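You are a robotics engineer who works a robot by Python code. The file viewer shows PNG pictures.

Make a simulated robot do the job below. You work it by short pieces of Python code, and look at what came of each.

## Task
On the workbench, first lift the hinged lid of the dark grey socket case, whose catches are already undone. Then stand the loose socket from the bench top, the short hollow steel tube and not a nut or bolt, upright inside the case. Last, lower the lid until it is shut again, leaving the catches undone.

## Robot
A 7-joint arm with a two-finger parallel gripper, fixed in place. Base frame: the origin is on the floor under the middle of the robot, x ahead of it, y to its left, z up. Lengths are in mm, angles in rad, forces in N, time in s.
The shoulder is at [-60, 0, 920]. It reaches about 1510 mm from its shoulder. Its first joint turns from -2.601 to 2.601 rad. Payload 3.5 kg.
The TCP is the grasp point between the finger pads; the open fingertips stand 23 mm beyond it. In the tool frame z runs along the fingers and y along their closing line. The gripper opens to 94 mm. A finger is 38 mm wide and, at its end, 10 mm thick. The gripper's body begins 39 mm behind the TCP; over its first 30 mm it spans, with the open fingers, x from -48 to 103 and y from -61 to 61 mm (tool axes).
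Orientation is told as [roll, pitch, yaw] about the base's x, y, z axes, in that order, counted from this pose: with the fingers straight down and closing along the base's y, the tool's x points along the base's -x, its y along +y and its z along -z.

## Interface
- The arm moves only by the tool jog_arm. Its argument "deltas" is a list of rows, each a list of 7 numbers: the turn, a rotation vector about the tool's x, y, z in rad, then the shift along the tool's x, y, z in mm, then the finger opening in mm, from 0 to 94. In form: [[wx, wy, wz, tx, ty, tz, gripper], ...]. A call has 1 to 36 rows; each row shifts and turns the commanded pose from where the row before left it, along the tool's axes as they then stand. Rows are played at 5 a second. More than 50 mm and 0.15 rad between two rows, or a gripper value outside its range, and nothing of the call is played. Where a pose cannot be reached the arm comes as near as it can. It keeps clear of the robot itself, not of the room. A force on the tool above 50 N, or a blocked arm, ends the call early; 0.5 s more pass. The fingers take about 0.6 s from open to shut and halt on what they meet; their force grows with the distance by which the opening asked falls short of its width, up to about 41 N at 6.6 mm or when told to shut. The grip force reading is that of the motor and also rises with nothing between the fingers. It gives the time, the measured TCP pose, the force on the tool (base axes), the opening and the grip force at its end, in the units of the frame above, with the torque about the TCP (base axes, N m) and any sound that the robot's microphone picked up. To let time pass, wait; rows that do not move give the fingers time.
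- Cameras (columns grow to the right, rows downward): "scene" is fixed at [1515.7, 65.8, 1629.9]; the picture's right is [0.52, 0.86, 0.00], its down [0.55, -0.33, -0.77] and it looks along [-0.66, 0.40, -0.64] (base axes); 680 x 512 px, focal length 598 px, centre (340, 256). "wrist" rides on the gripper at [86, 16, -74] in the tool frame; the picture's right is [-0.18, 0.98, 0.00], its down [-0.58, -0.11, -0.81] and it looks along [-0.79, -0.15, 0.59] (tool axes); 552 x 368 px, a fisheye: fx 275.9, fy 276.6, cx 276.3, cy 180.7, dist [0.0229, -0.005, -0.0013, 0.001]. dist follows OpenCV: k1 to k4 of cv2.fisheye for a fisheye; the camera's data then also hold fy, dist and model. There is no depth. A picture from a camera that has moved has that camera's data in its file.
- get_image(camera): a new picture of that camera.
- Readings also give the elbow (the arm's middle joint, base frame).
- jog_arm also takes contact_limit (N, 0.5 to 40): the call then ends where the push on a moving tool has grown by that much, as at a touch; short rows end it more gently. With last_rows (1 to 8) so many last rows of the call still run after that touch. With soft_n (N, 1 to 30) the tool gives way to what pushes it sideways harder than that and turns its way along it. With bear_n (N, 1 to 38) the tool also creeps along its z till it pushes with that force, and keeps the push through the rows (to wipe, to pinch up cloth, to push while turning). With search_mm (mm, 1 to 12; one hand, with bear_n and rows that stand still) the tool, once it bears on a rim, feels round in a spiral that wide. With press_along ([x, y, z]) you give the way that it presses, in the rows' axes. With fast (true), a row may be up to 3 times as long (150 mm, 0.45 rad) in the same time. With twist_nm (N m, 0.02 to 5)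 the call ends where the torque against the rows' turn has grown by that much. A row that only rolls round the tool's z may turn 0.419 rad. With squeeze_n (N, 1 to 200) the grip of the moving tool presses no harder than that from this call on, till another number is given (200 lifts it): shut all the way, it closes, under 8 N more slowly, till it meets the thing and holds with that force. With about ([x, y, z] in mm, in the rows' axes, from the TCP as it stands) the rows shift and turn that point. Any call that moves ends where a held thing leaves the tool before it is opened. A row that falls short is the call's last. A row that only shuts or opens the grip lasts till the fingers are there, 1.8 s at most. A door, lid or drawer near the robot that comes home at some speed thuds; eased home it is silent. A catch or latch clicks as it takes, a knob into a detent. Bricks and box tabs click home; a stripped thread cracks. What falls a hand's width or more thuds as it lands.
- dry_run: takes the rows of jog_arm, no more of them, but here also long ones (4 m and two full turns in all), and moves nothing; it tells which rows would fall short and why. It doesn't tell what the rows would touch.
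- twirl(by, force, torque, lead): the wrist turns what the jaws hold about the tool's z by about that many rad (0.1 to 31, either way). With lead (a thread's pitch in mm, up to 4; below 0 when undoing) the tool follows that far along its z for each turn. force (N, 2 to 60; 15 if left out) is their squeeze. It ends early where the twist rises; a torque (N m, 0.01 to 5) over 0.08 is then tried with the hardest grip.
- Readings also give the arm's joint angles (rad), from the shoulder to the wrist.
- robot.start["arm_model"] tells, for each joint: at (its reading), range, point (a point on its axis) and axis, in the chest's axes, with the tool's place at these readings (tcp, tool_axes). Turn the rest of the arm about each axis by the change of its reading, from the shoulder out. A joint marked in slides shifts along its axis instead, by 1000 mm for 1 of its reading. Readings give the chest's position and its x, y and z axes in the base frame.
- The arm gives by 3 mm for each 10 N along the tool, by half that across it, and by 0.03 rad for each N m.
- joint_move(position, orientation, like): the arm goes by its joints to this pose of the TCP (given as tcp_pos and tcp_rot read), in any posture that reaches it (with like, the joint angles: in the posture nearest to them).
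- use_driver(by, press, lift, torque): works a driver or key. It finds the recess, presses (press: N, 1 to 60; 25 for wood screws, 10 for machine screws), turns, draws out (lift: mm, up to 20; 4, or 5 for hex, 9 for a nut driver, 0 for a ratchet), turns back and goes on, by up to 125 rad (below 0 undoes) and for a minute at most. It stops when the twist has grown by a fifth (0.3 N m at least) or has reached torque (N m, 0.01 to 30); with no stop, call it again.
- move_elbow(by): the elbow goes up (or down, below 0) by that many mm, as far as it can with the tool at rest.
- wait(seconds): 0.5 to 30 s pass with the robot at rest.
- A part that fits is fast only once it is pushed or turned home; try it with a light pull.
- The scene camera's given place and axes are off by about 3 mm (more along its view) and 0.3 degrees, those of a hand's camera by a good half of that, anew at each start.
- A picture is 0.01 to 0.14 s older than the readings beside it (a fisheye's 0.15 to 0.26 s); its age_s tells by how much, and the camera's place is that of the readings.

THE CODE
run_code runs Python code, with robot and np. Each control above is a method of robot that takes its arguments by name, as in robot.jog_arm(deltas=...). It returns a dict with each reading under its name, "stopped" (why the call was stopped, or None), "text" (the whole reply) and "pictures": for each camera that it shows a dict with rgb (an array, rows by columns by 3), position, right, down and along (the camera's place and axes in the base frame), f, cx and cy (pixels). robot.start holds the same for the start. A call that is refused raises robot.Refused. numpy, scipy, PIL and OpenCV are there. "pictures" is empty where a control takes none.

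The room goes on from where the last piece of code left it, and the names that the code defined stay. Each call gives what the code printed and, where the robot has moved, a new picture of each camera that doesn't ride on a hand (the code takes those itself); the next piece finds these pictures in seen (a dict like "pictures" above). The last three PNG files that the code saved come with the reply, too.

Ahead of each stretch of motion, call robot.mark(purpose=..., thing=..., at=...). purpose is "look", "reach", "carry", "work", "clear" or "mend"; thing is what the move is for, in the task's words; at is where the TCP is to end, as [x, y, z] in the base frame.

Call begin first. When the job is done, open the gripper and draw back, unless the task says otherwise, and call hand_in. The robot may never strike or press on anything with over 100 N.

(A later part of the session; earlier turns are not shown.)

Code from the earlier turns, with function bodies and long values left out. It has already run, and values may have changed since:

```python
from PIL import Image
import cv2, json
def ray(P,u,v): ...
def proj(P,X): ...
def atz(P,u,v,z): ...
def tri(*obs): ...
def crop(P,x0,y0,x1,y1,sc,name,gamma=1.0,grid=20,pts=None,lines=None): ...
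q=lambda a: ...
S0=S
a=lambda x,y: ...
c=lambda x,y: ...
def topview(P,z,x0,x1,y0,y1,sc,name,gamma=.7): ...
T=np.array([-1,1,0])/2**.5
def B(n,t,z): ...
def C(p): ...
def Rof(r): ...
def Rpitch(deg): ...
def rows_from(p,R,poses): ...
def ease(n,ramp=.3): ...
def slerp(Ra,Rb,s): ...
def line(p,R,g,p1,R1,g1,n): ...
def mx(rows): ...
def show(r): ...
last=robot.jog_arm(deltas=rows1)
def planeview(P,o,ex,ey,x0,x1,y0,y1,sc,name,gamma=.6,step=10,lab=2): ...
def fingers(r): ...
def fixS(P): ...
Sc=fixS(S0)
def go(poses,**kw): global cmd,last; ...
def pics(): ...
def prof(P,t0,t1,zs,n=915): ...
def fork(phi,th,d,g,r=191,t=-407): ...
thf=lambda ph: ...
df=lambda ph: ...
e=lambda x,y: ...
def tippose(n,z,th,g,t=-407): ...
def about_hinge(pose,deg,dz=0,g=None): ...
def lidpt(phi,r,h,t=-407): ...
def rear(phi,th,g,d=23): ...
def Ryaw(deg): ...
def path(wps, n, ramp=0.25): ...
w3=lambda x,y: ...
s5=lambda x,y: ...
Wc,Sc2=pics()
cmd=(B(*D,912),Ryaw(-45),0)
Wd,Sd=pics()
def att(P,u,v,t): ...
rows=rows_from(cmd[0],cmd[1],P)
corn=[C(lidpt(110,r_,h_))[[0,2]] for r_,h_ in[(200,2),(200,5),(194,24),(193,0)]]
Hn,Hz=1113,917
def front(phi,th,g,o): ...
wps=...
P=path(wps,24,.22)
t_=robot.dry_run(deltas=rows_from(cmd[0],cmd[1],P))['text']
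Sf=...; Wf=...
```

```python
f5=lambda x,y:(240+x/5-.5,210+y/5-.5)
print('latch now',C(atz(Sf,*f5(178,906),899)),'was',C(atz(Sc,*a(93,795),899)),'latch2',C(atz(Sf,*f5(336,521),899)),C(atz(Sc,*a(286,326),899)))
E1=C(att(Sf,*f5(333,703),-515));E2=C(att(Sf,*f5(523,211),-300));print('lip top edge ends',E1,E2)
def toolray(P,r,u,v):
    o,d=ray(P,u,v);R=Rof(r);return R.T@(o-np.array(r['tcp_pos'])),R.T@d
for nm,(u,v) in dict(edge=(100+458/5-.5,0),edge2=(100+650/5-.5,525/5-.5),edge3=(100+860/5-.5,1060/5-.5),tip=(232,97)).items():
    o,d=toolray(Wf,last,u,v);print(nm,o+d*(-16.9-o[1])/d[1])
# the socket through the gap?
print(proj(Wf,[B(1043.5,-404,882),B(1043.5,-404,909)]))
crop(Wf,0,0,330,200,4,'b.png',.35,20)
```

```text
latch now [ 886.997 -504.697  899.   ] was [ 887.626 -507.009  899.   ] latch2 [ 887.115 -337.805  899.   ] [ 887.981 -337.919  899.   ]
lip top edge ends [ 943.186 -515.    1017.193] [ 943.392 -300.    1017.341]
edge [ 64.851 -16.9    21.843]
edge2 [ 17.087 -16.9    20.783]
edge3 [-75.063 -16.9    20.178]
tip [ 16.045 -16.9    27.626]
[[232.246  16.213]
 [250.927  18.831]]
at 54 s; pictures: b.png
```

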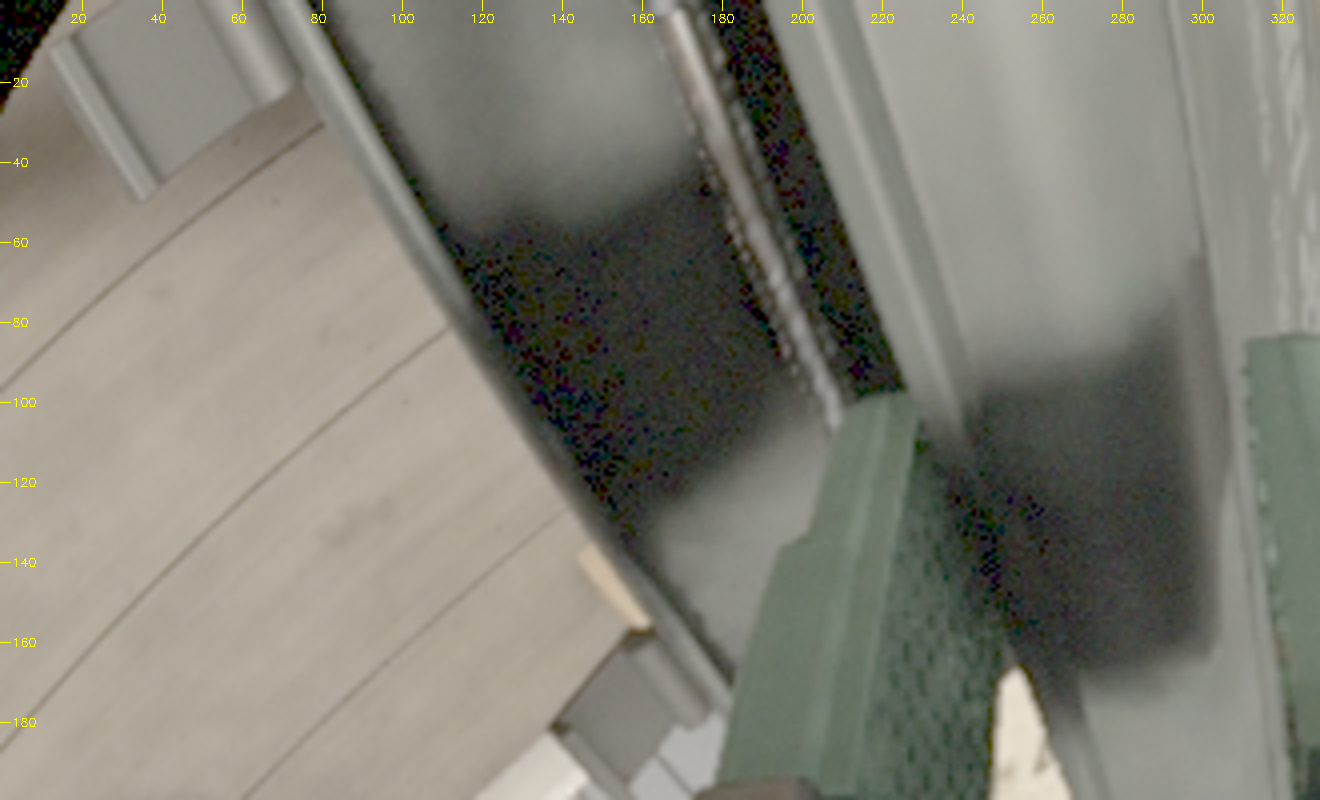

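```python
P=[front(30-24.5*s,44-24*s,32,11-2.6*s) for s in ease(10)]
go(P)
tp=[C(x) for x in fingers(last)[0]][1];print('tip',tp,'r',np.hypot(Hn-tp[0],tp[2]-Hz),'cmd tip',C(cmd[0]+cmd[1][:,2]*23-cmd[1][:,1]*16.5))
Wg,Sg=pics()
crop(Wg,100,0,400,230,5,'b.png',.45,20)
crop(Sg,240,250,460,470,5,'c.png',.5,20)
```

```text
(10, np.float64(0.059839860068377035), np.float64(12.76120413832797))
time: 56.6
tcp_pos: [928.3, 353.1, 957.4]
tcp_rot: [1.224, 0.001, -0.786]
force: [-0.1, -0.5, -1.5]
wrist_torque: [-0.03, 0.01, -0.03]
gripper_width: 33.0
grasp_force: 0.8
joint angles: [-0.265, 1.677, 0.173, 0.197, 0.831, -0.684, 0.674]
elbow: [720.3, 209.2, 1008.0]
joints allow a turn about the tool's z of: [2.269, -3.665]
chest position: [-60.3, 0.4, 919.5]
chest axes: [[1.0, 0.0, 0.0001], [0.0, 1.0, -0.0006], [-0.0001, 0.0006, 1.0]]
ntz [ 906.087 -406.728  957.4  ] z [ 0.94 -0.   -0.34] x [0.001 1.    0.001] F ntz [-0.424 -0.283 -1.5  ]
tip [ 922.121 -387.714  934.084] r 191.64231657055737 cmd tip [ 922.333 -407.     934.769]
at 57 s; pictures: scene, b.png, c.png
```

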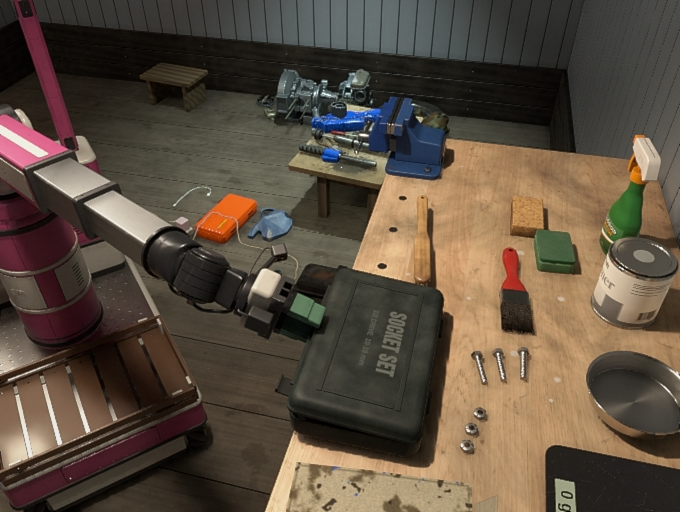

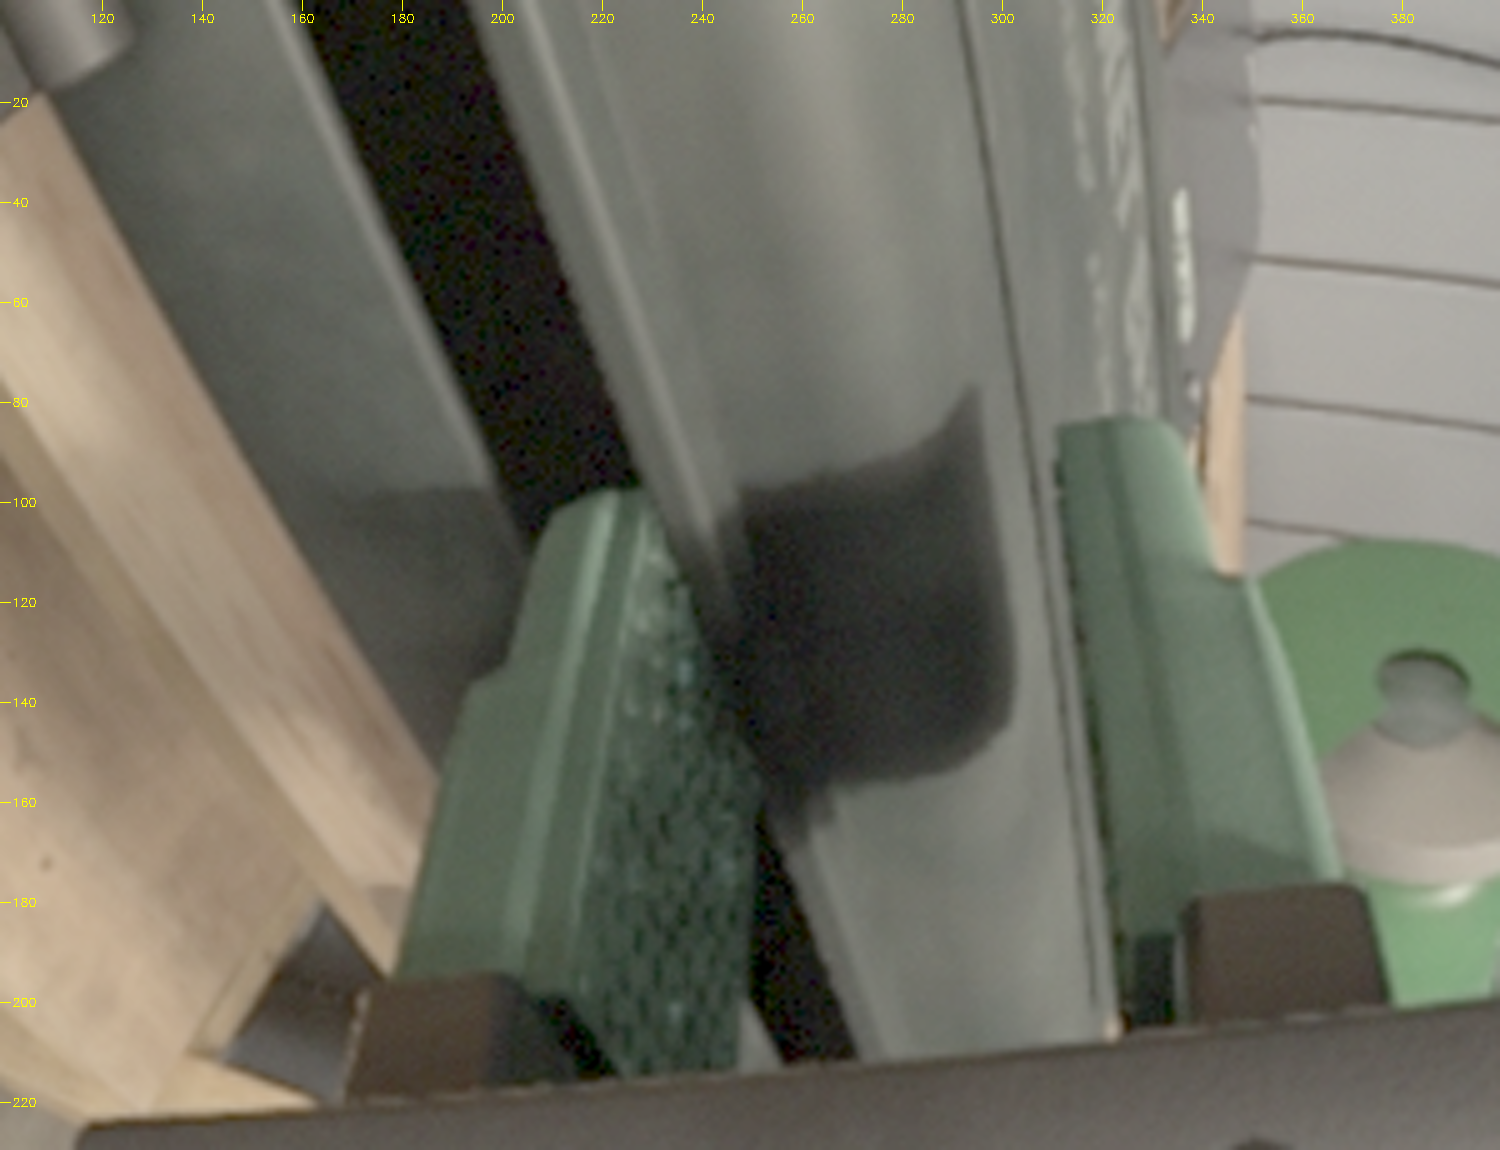

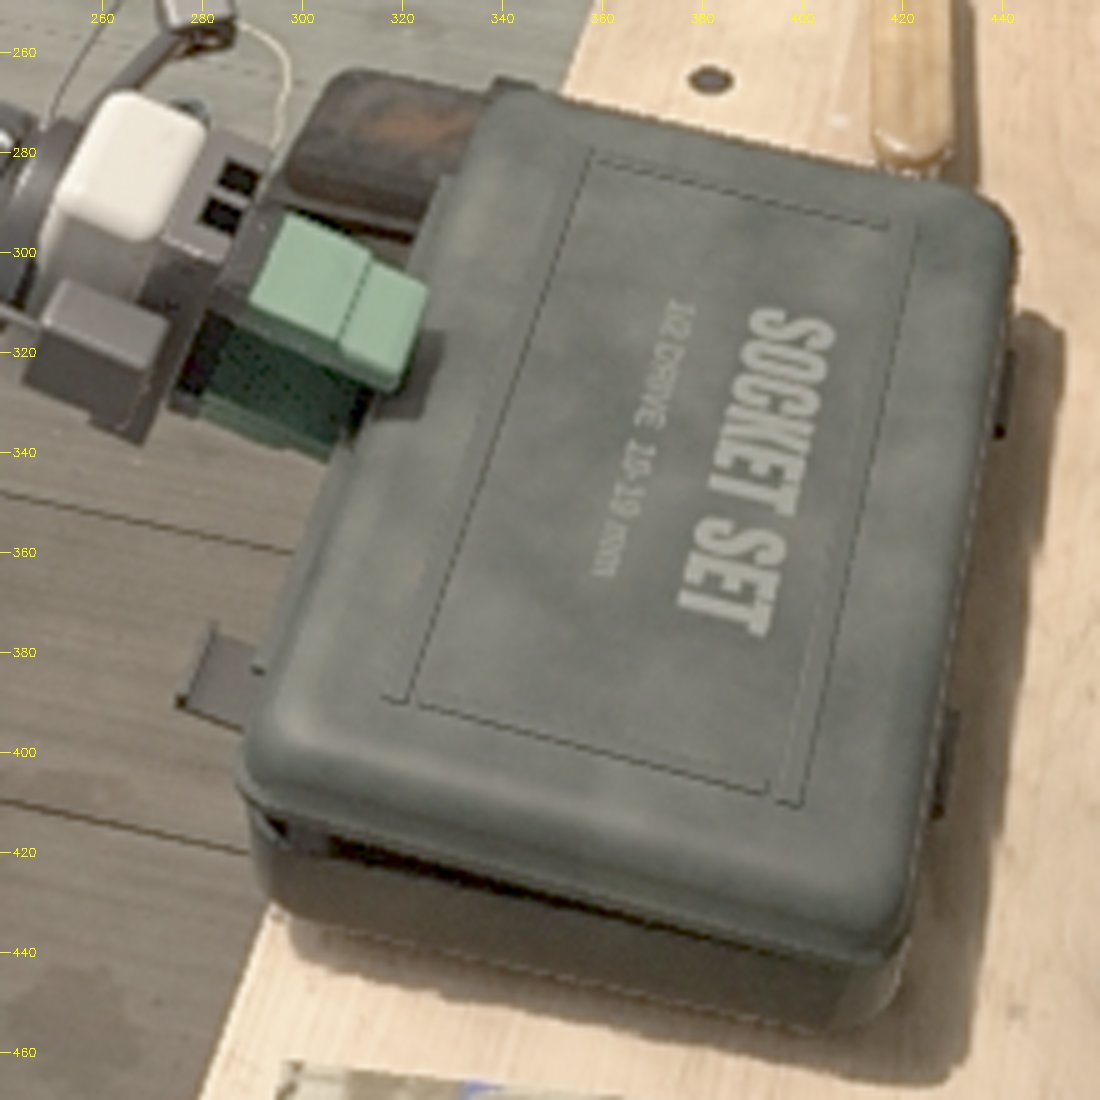

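```python
wp=[(922,932.5),(921.4,929.5),(920.9,926.5),(920.4,923.8),(920.1,921.5),(919.8,919.5),(919.6,917.8),(919.3,916.2),(918.7,914.5)]
go([tippose(n,z,20,33)[:2]+(32,) for n,z in wp],contact_limit=4.5)
tp=[C(x) for x in fingers(last)[0]][1];print('tip',tp)
Wh,Sh=pics()
crop(Wh,100,0,400,230,5,'b.png',.45,20)
crop(Sh,240,250,460,470,5,'c.png',.5,20)
```

```text
(9, np.float64(1.2897646593847505e-16), np.float64(3.0594117081556997))
time: 58.9
tcp_pos: [924.6, 348.8, 938.2]
tcp_rot: [1.224, -0.001, -0.786]
force: [0.2, -0.3, -0.3]
wrist_torque: [0.0, -0.02, -0.02]
gripper_width: 32.8
grasp_force: 0.0
joint angles: [-0.262, 1.656, 0.171, 0.195, 0.853, -0.674, 0.644]
elbow: [712.0, 208.0, 987.9]
joints allow a turn about the tool's z of: [2.269, -3.665]
chest position: [-60.3, 0.5, 919.5]
chest axes: [[1.0, 0.0, 0.0002], [0.0, 1.0, -0.0006], [-0.0002, 0.0006, 1.0]]
ntz [ 900.43  -407.152  938.2  ] z [ 0.94  -0.001 -0.34 ] x [ 0.001  1.    -0.001] F ntz [-0.071 -0.354 -0.3  ]
tip [ 916.498 -388.185  914.94 ]
at 59 s; pictures: scene, b.png, c.png
```

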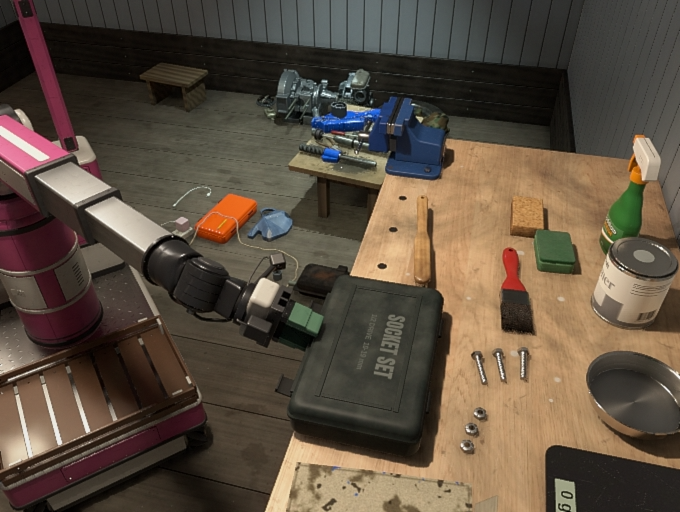

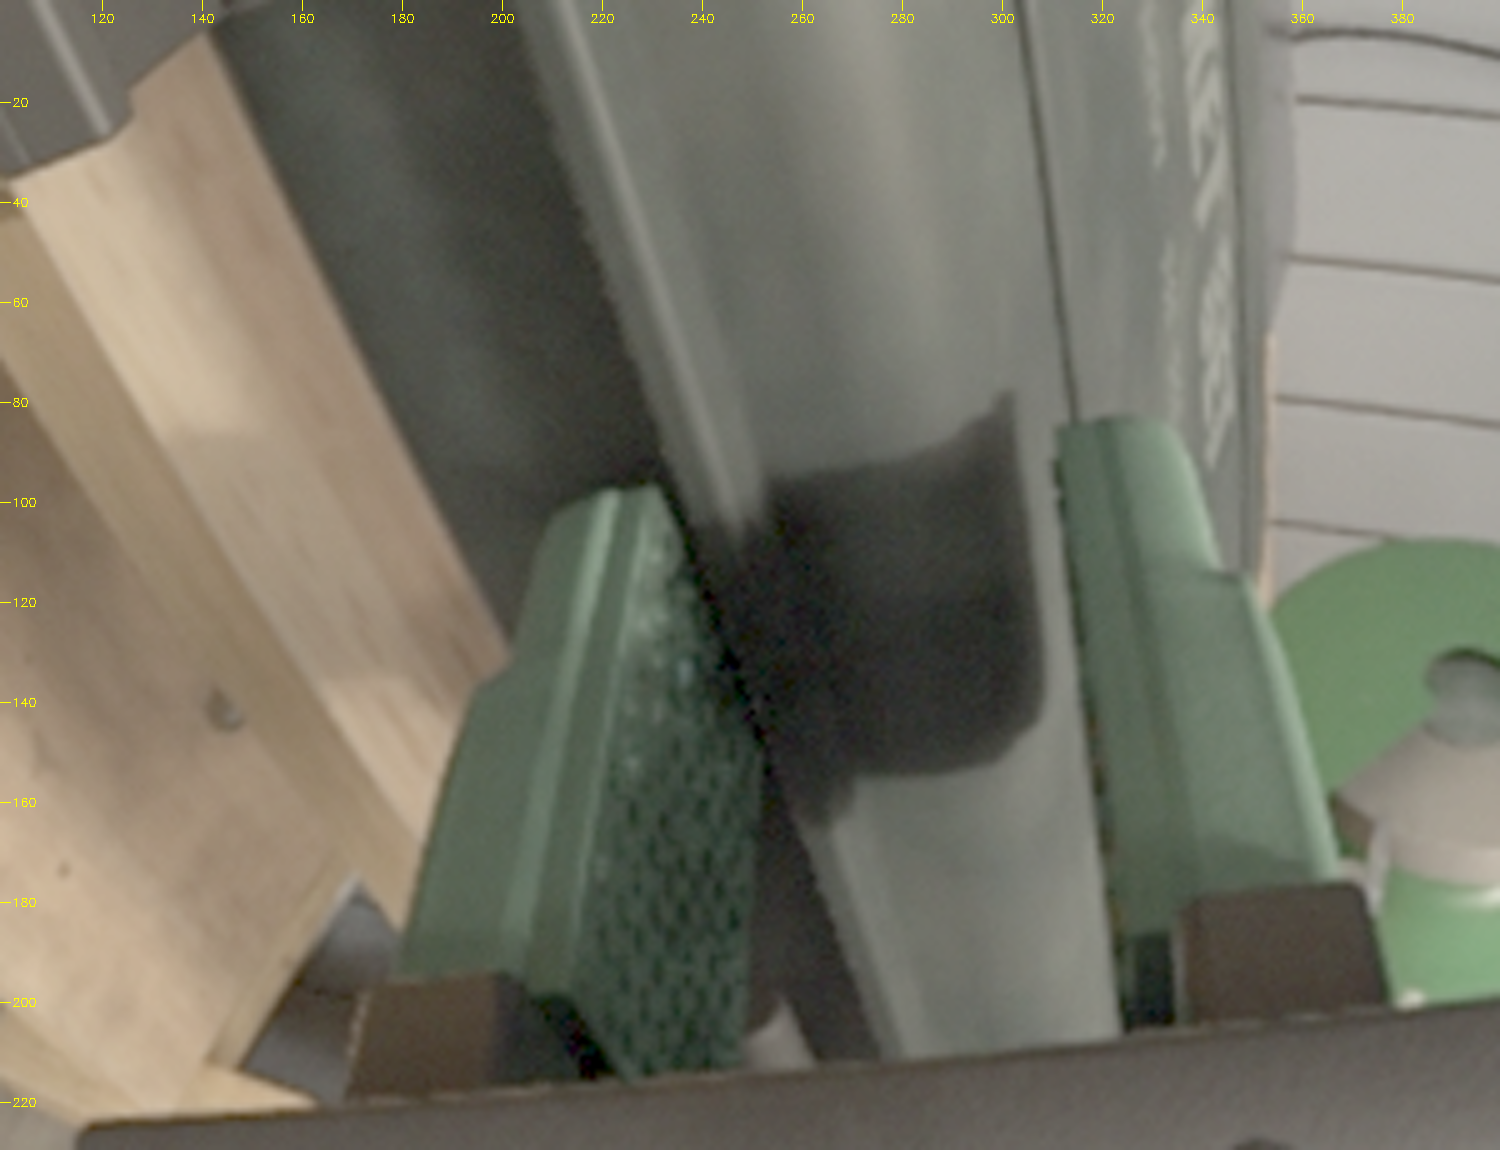

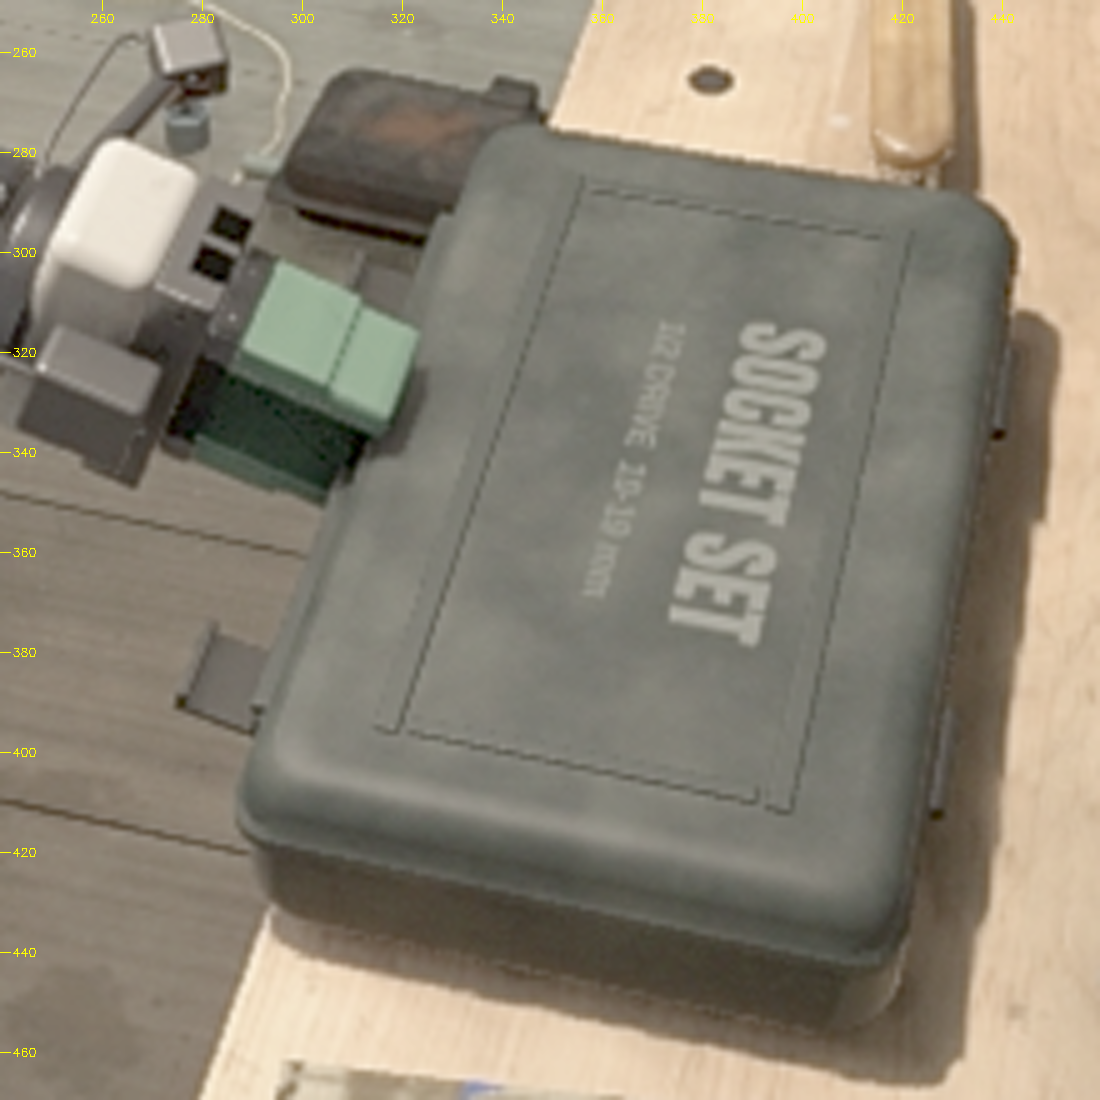

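```python
p0=C(cmd[0])
robot.mark(purpose='clear',thing='lid of the socket case',at=B(780,-407,965).tolist())
go(path([(B(p0[0]-30,-407,p0[2]),cmd[1],40),(B(780,-407,965),cmd[1],94)],8))
Wi,Si=pics()
A_=S0['rgb'].astype(float);B_=Si['rgb'].astype(float)
im=np.hstack([A_[160:490,260:680],B_[160:490,260:680]]);im=((im/255)**.7*255).astype(np.uint8)
Image.fromarray(cv2.resize(im,None,fx=2,fy=2,interpolation=cv2.INTER_CUBIC)).save('a.png')
Image.fromarray(cv2.resize(np.clip(np.abs(A_-B_)*3,0,255).astype(np.uint8),None,fx=2,fy=2)).save('c.png')
crop(Wi,0,0,552,368,2,'b.png',.6,50)
```

```text
(8, np.float64(0.0), np.float64(21.59213362279242))
time: 61.2
tcp_pos: [838.9, 261.5, 965.7]
tcp_rot: [1.224, -0.006, -0.786]
force: [0.2, 0.0, 1.2]
wrist_torque: [0.04, 0.01, -0.03]
gripper_width: 93.8
grasp_force: 0.0
joint angles: [-0.185, 1.702, 0.12, 0.145, 0.878, -0.759, 0.62]
elbow: [625.9, 129.5, 1013.1]
joints allow a turn about the tool's z of: [2.269, -3.491]
chest position: [-60.4, 0.3, 919.5]
chest axes: [[1.0, 0.0, 0.0002], [0.0, 1.0, -0.0005], [-0.0002, 0.0005, 1.0]]
ntz [ 778.1   -408.283  965.7  ] z [ 0.94  -0.003 -0.34 ] x [ 0.001  1.    -0.006] F ntz [ 0.141 -0.141  1.2  ]
at 61 s; pictures: scene, a.png, c.png, b.png
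```

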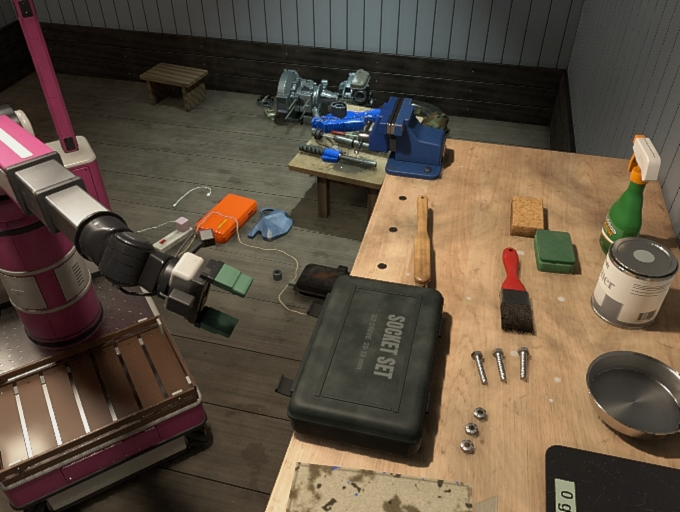

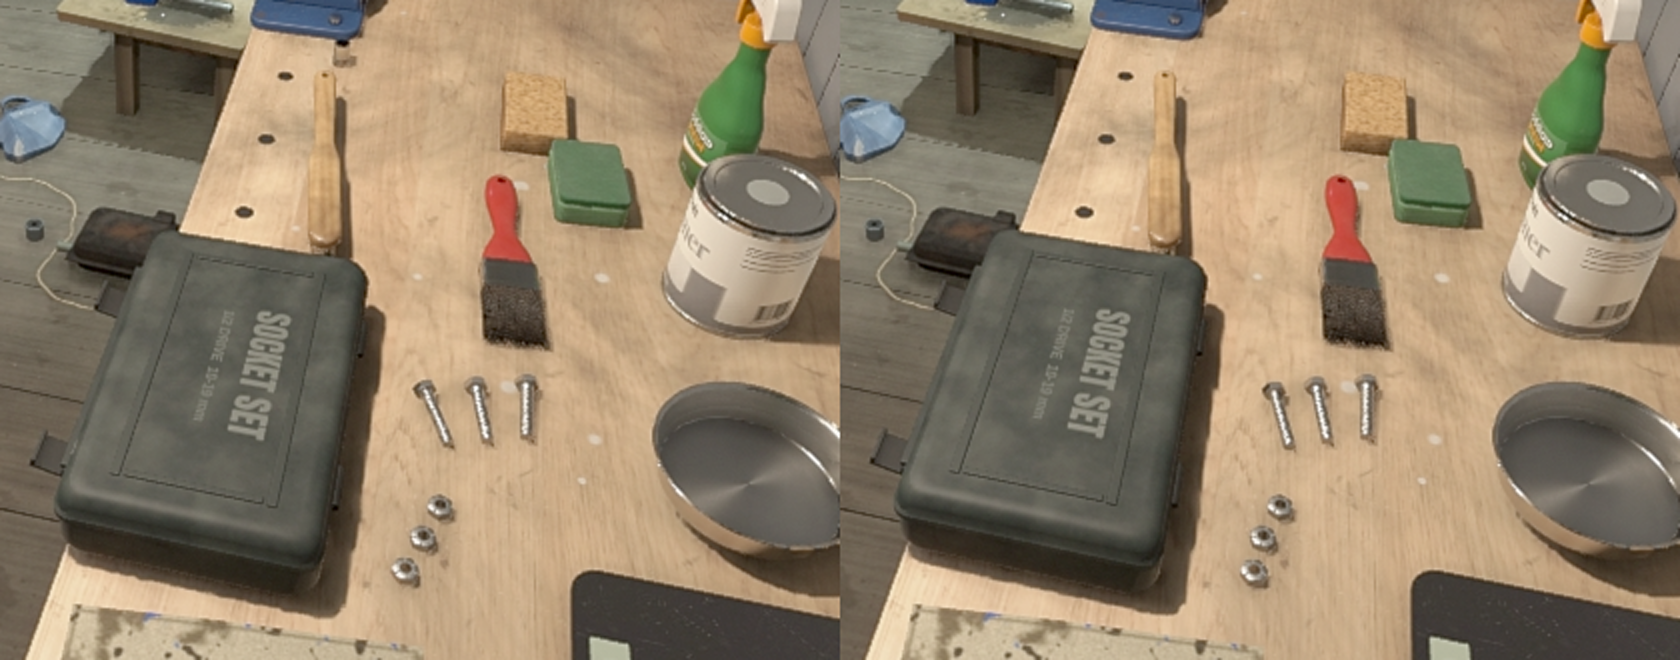

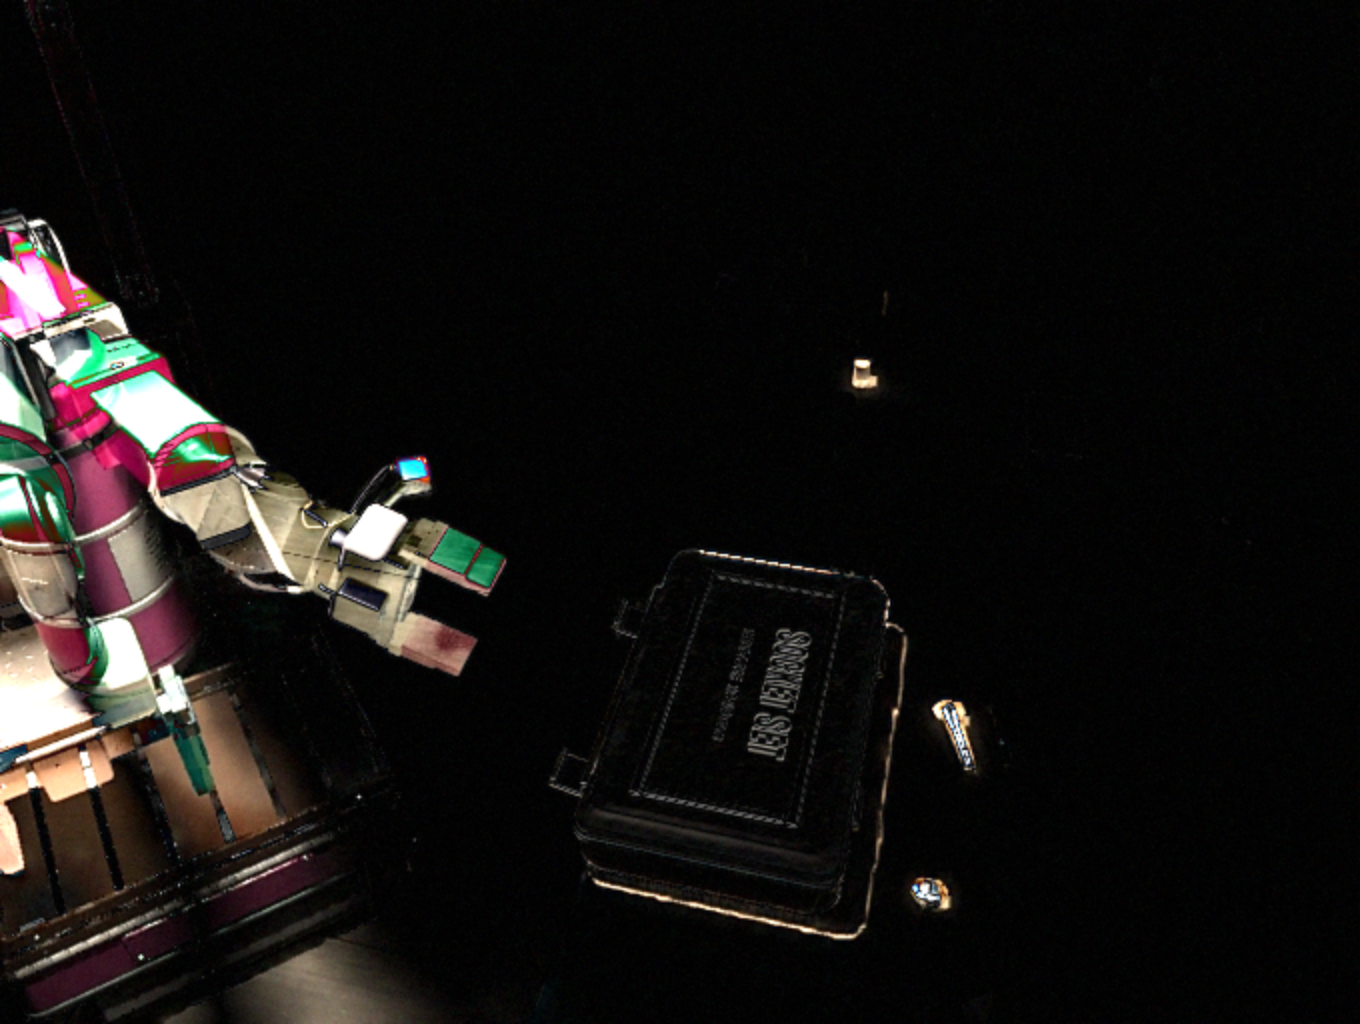

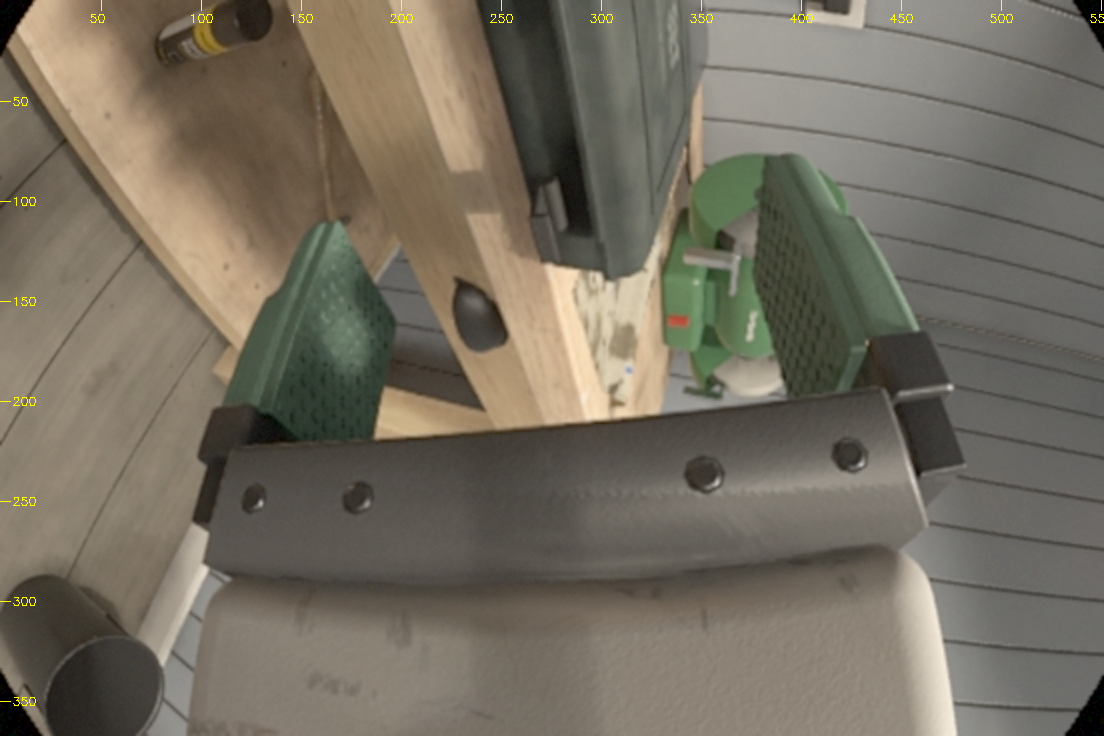

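Request:
hand_in()

```text
Handed in.
```

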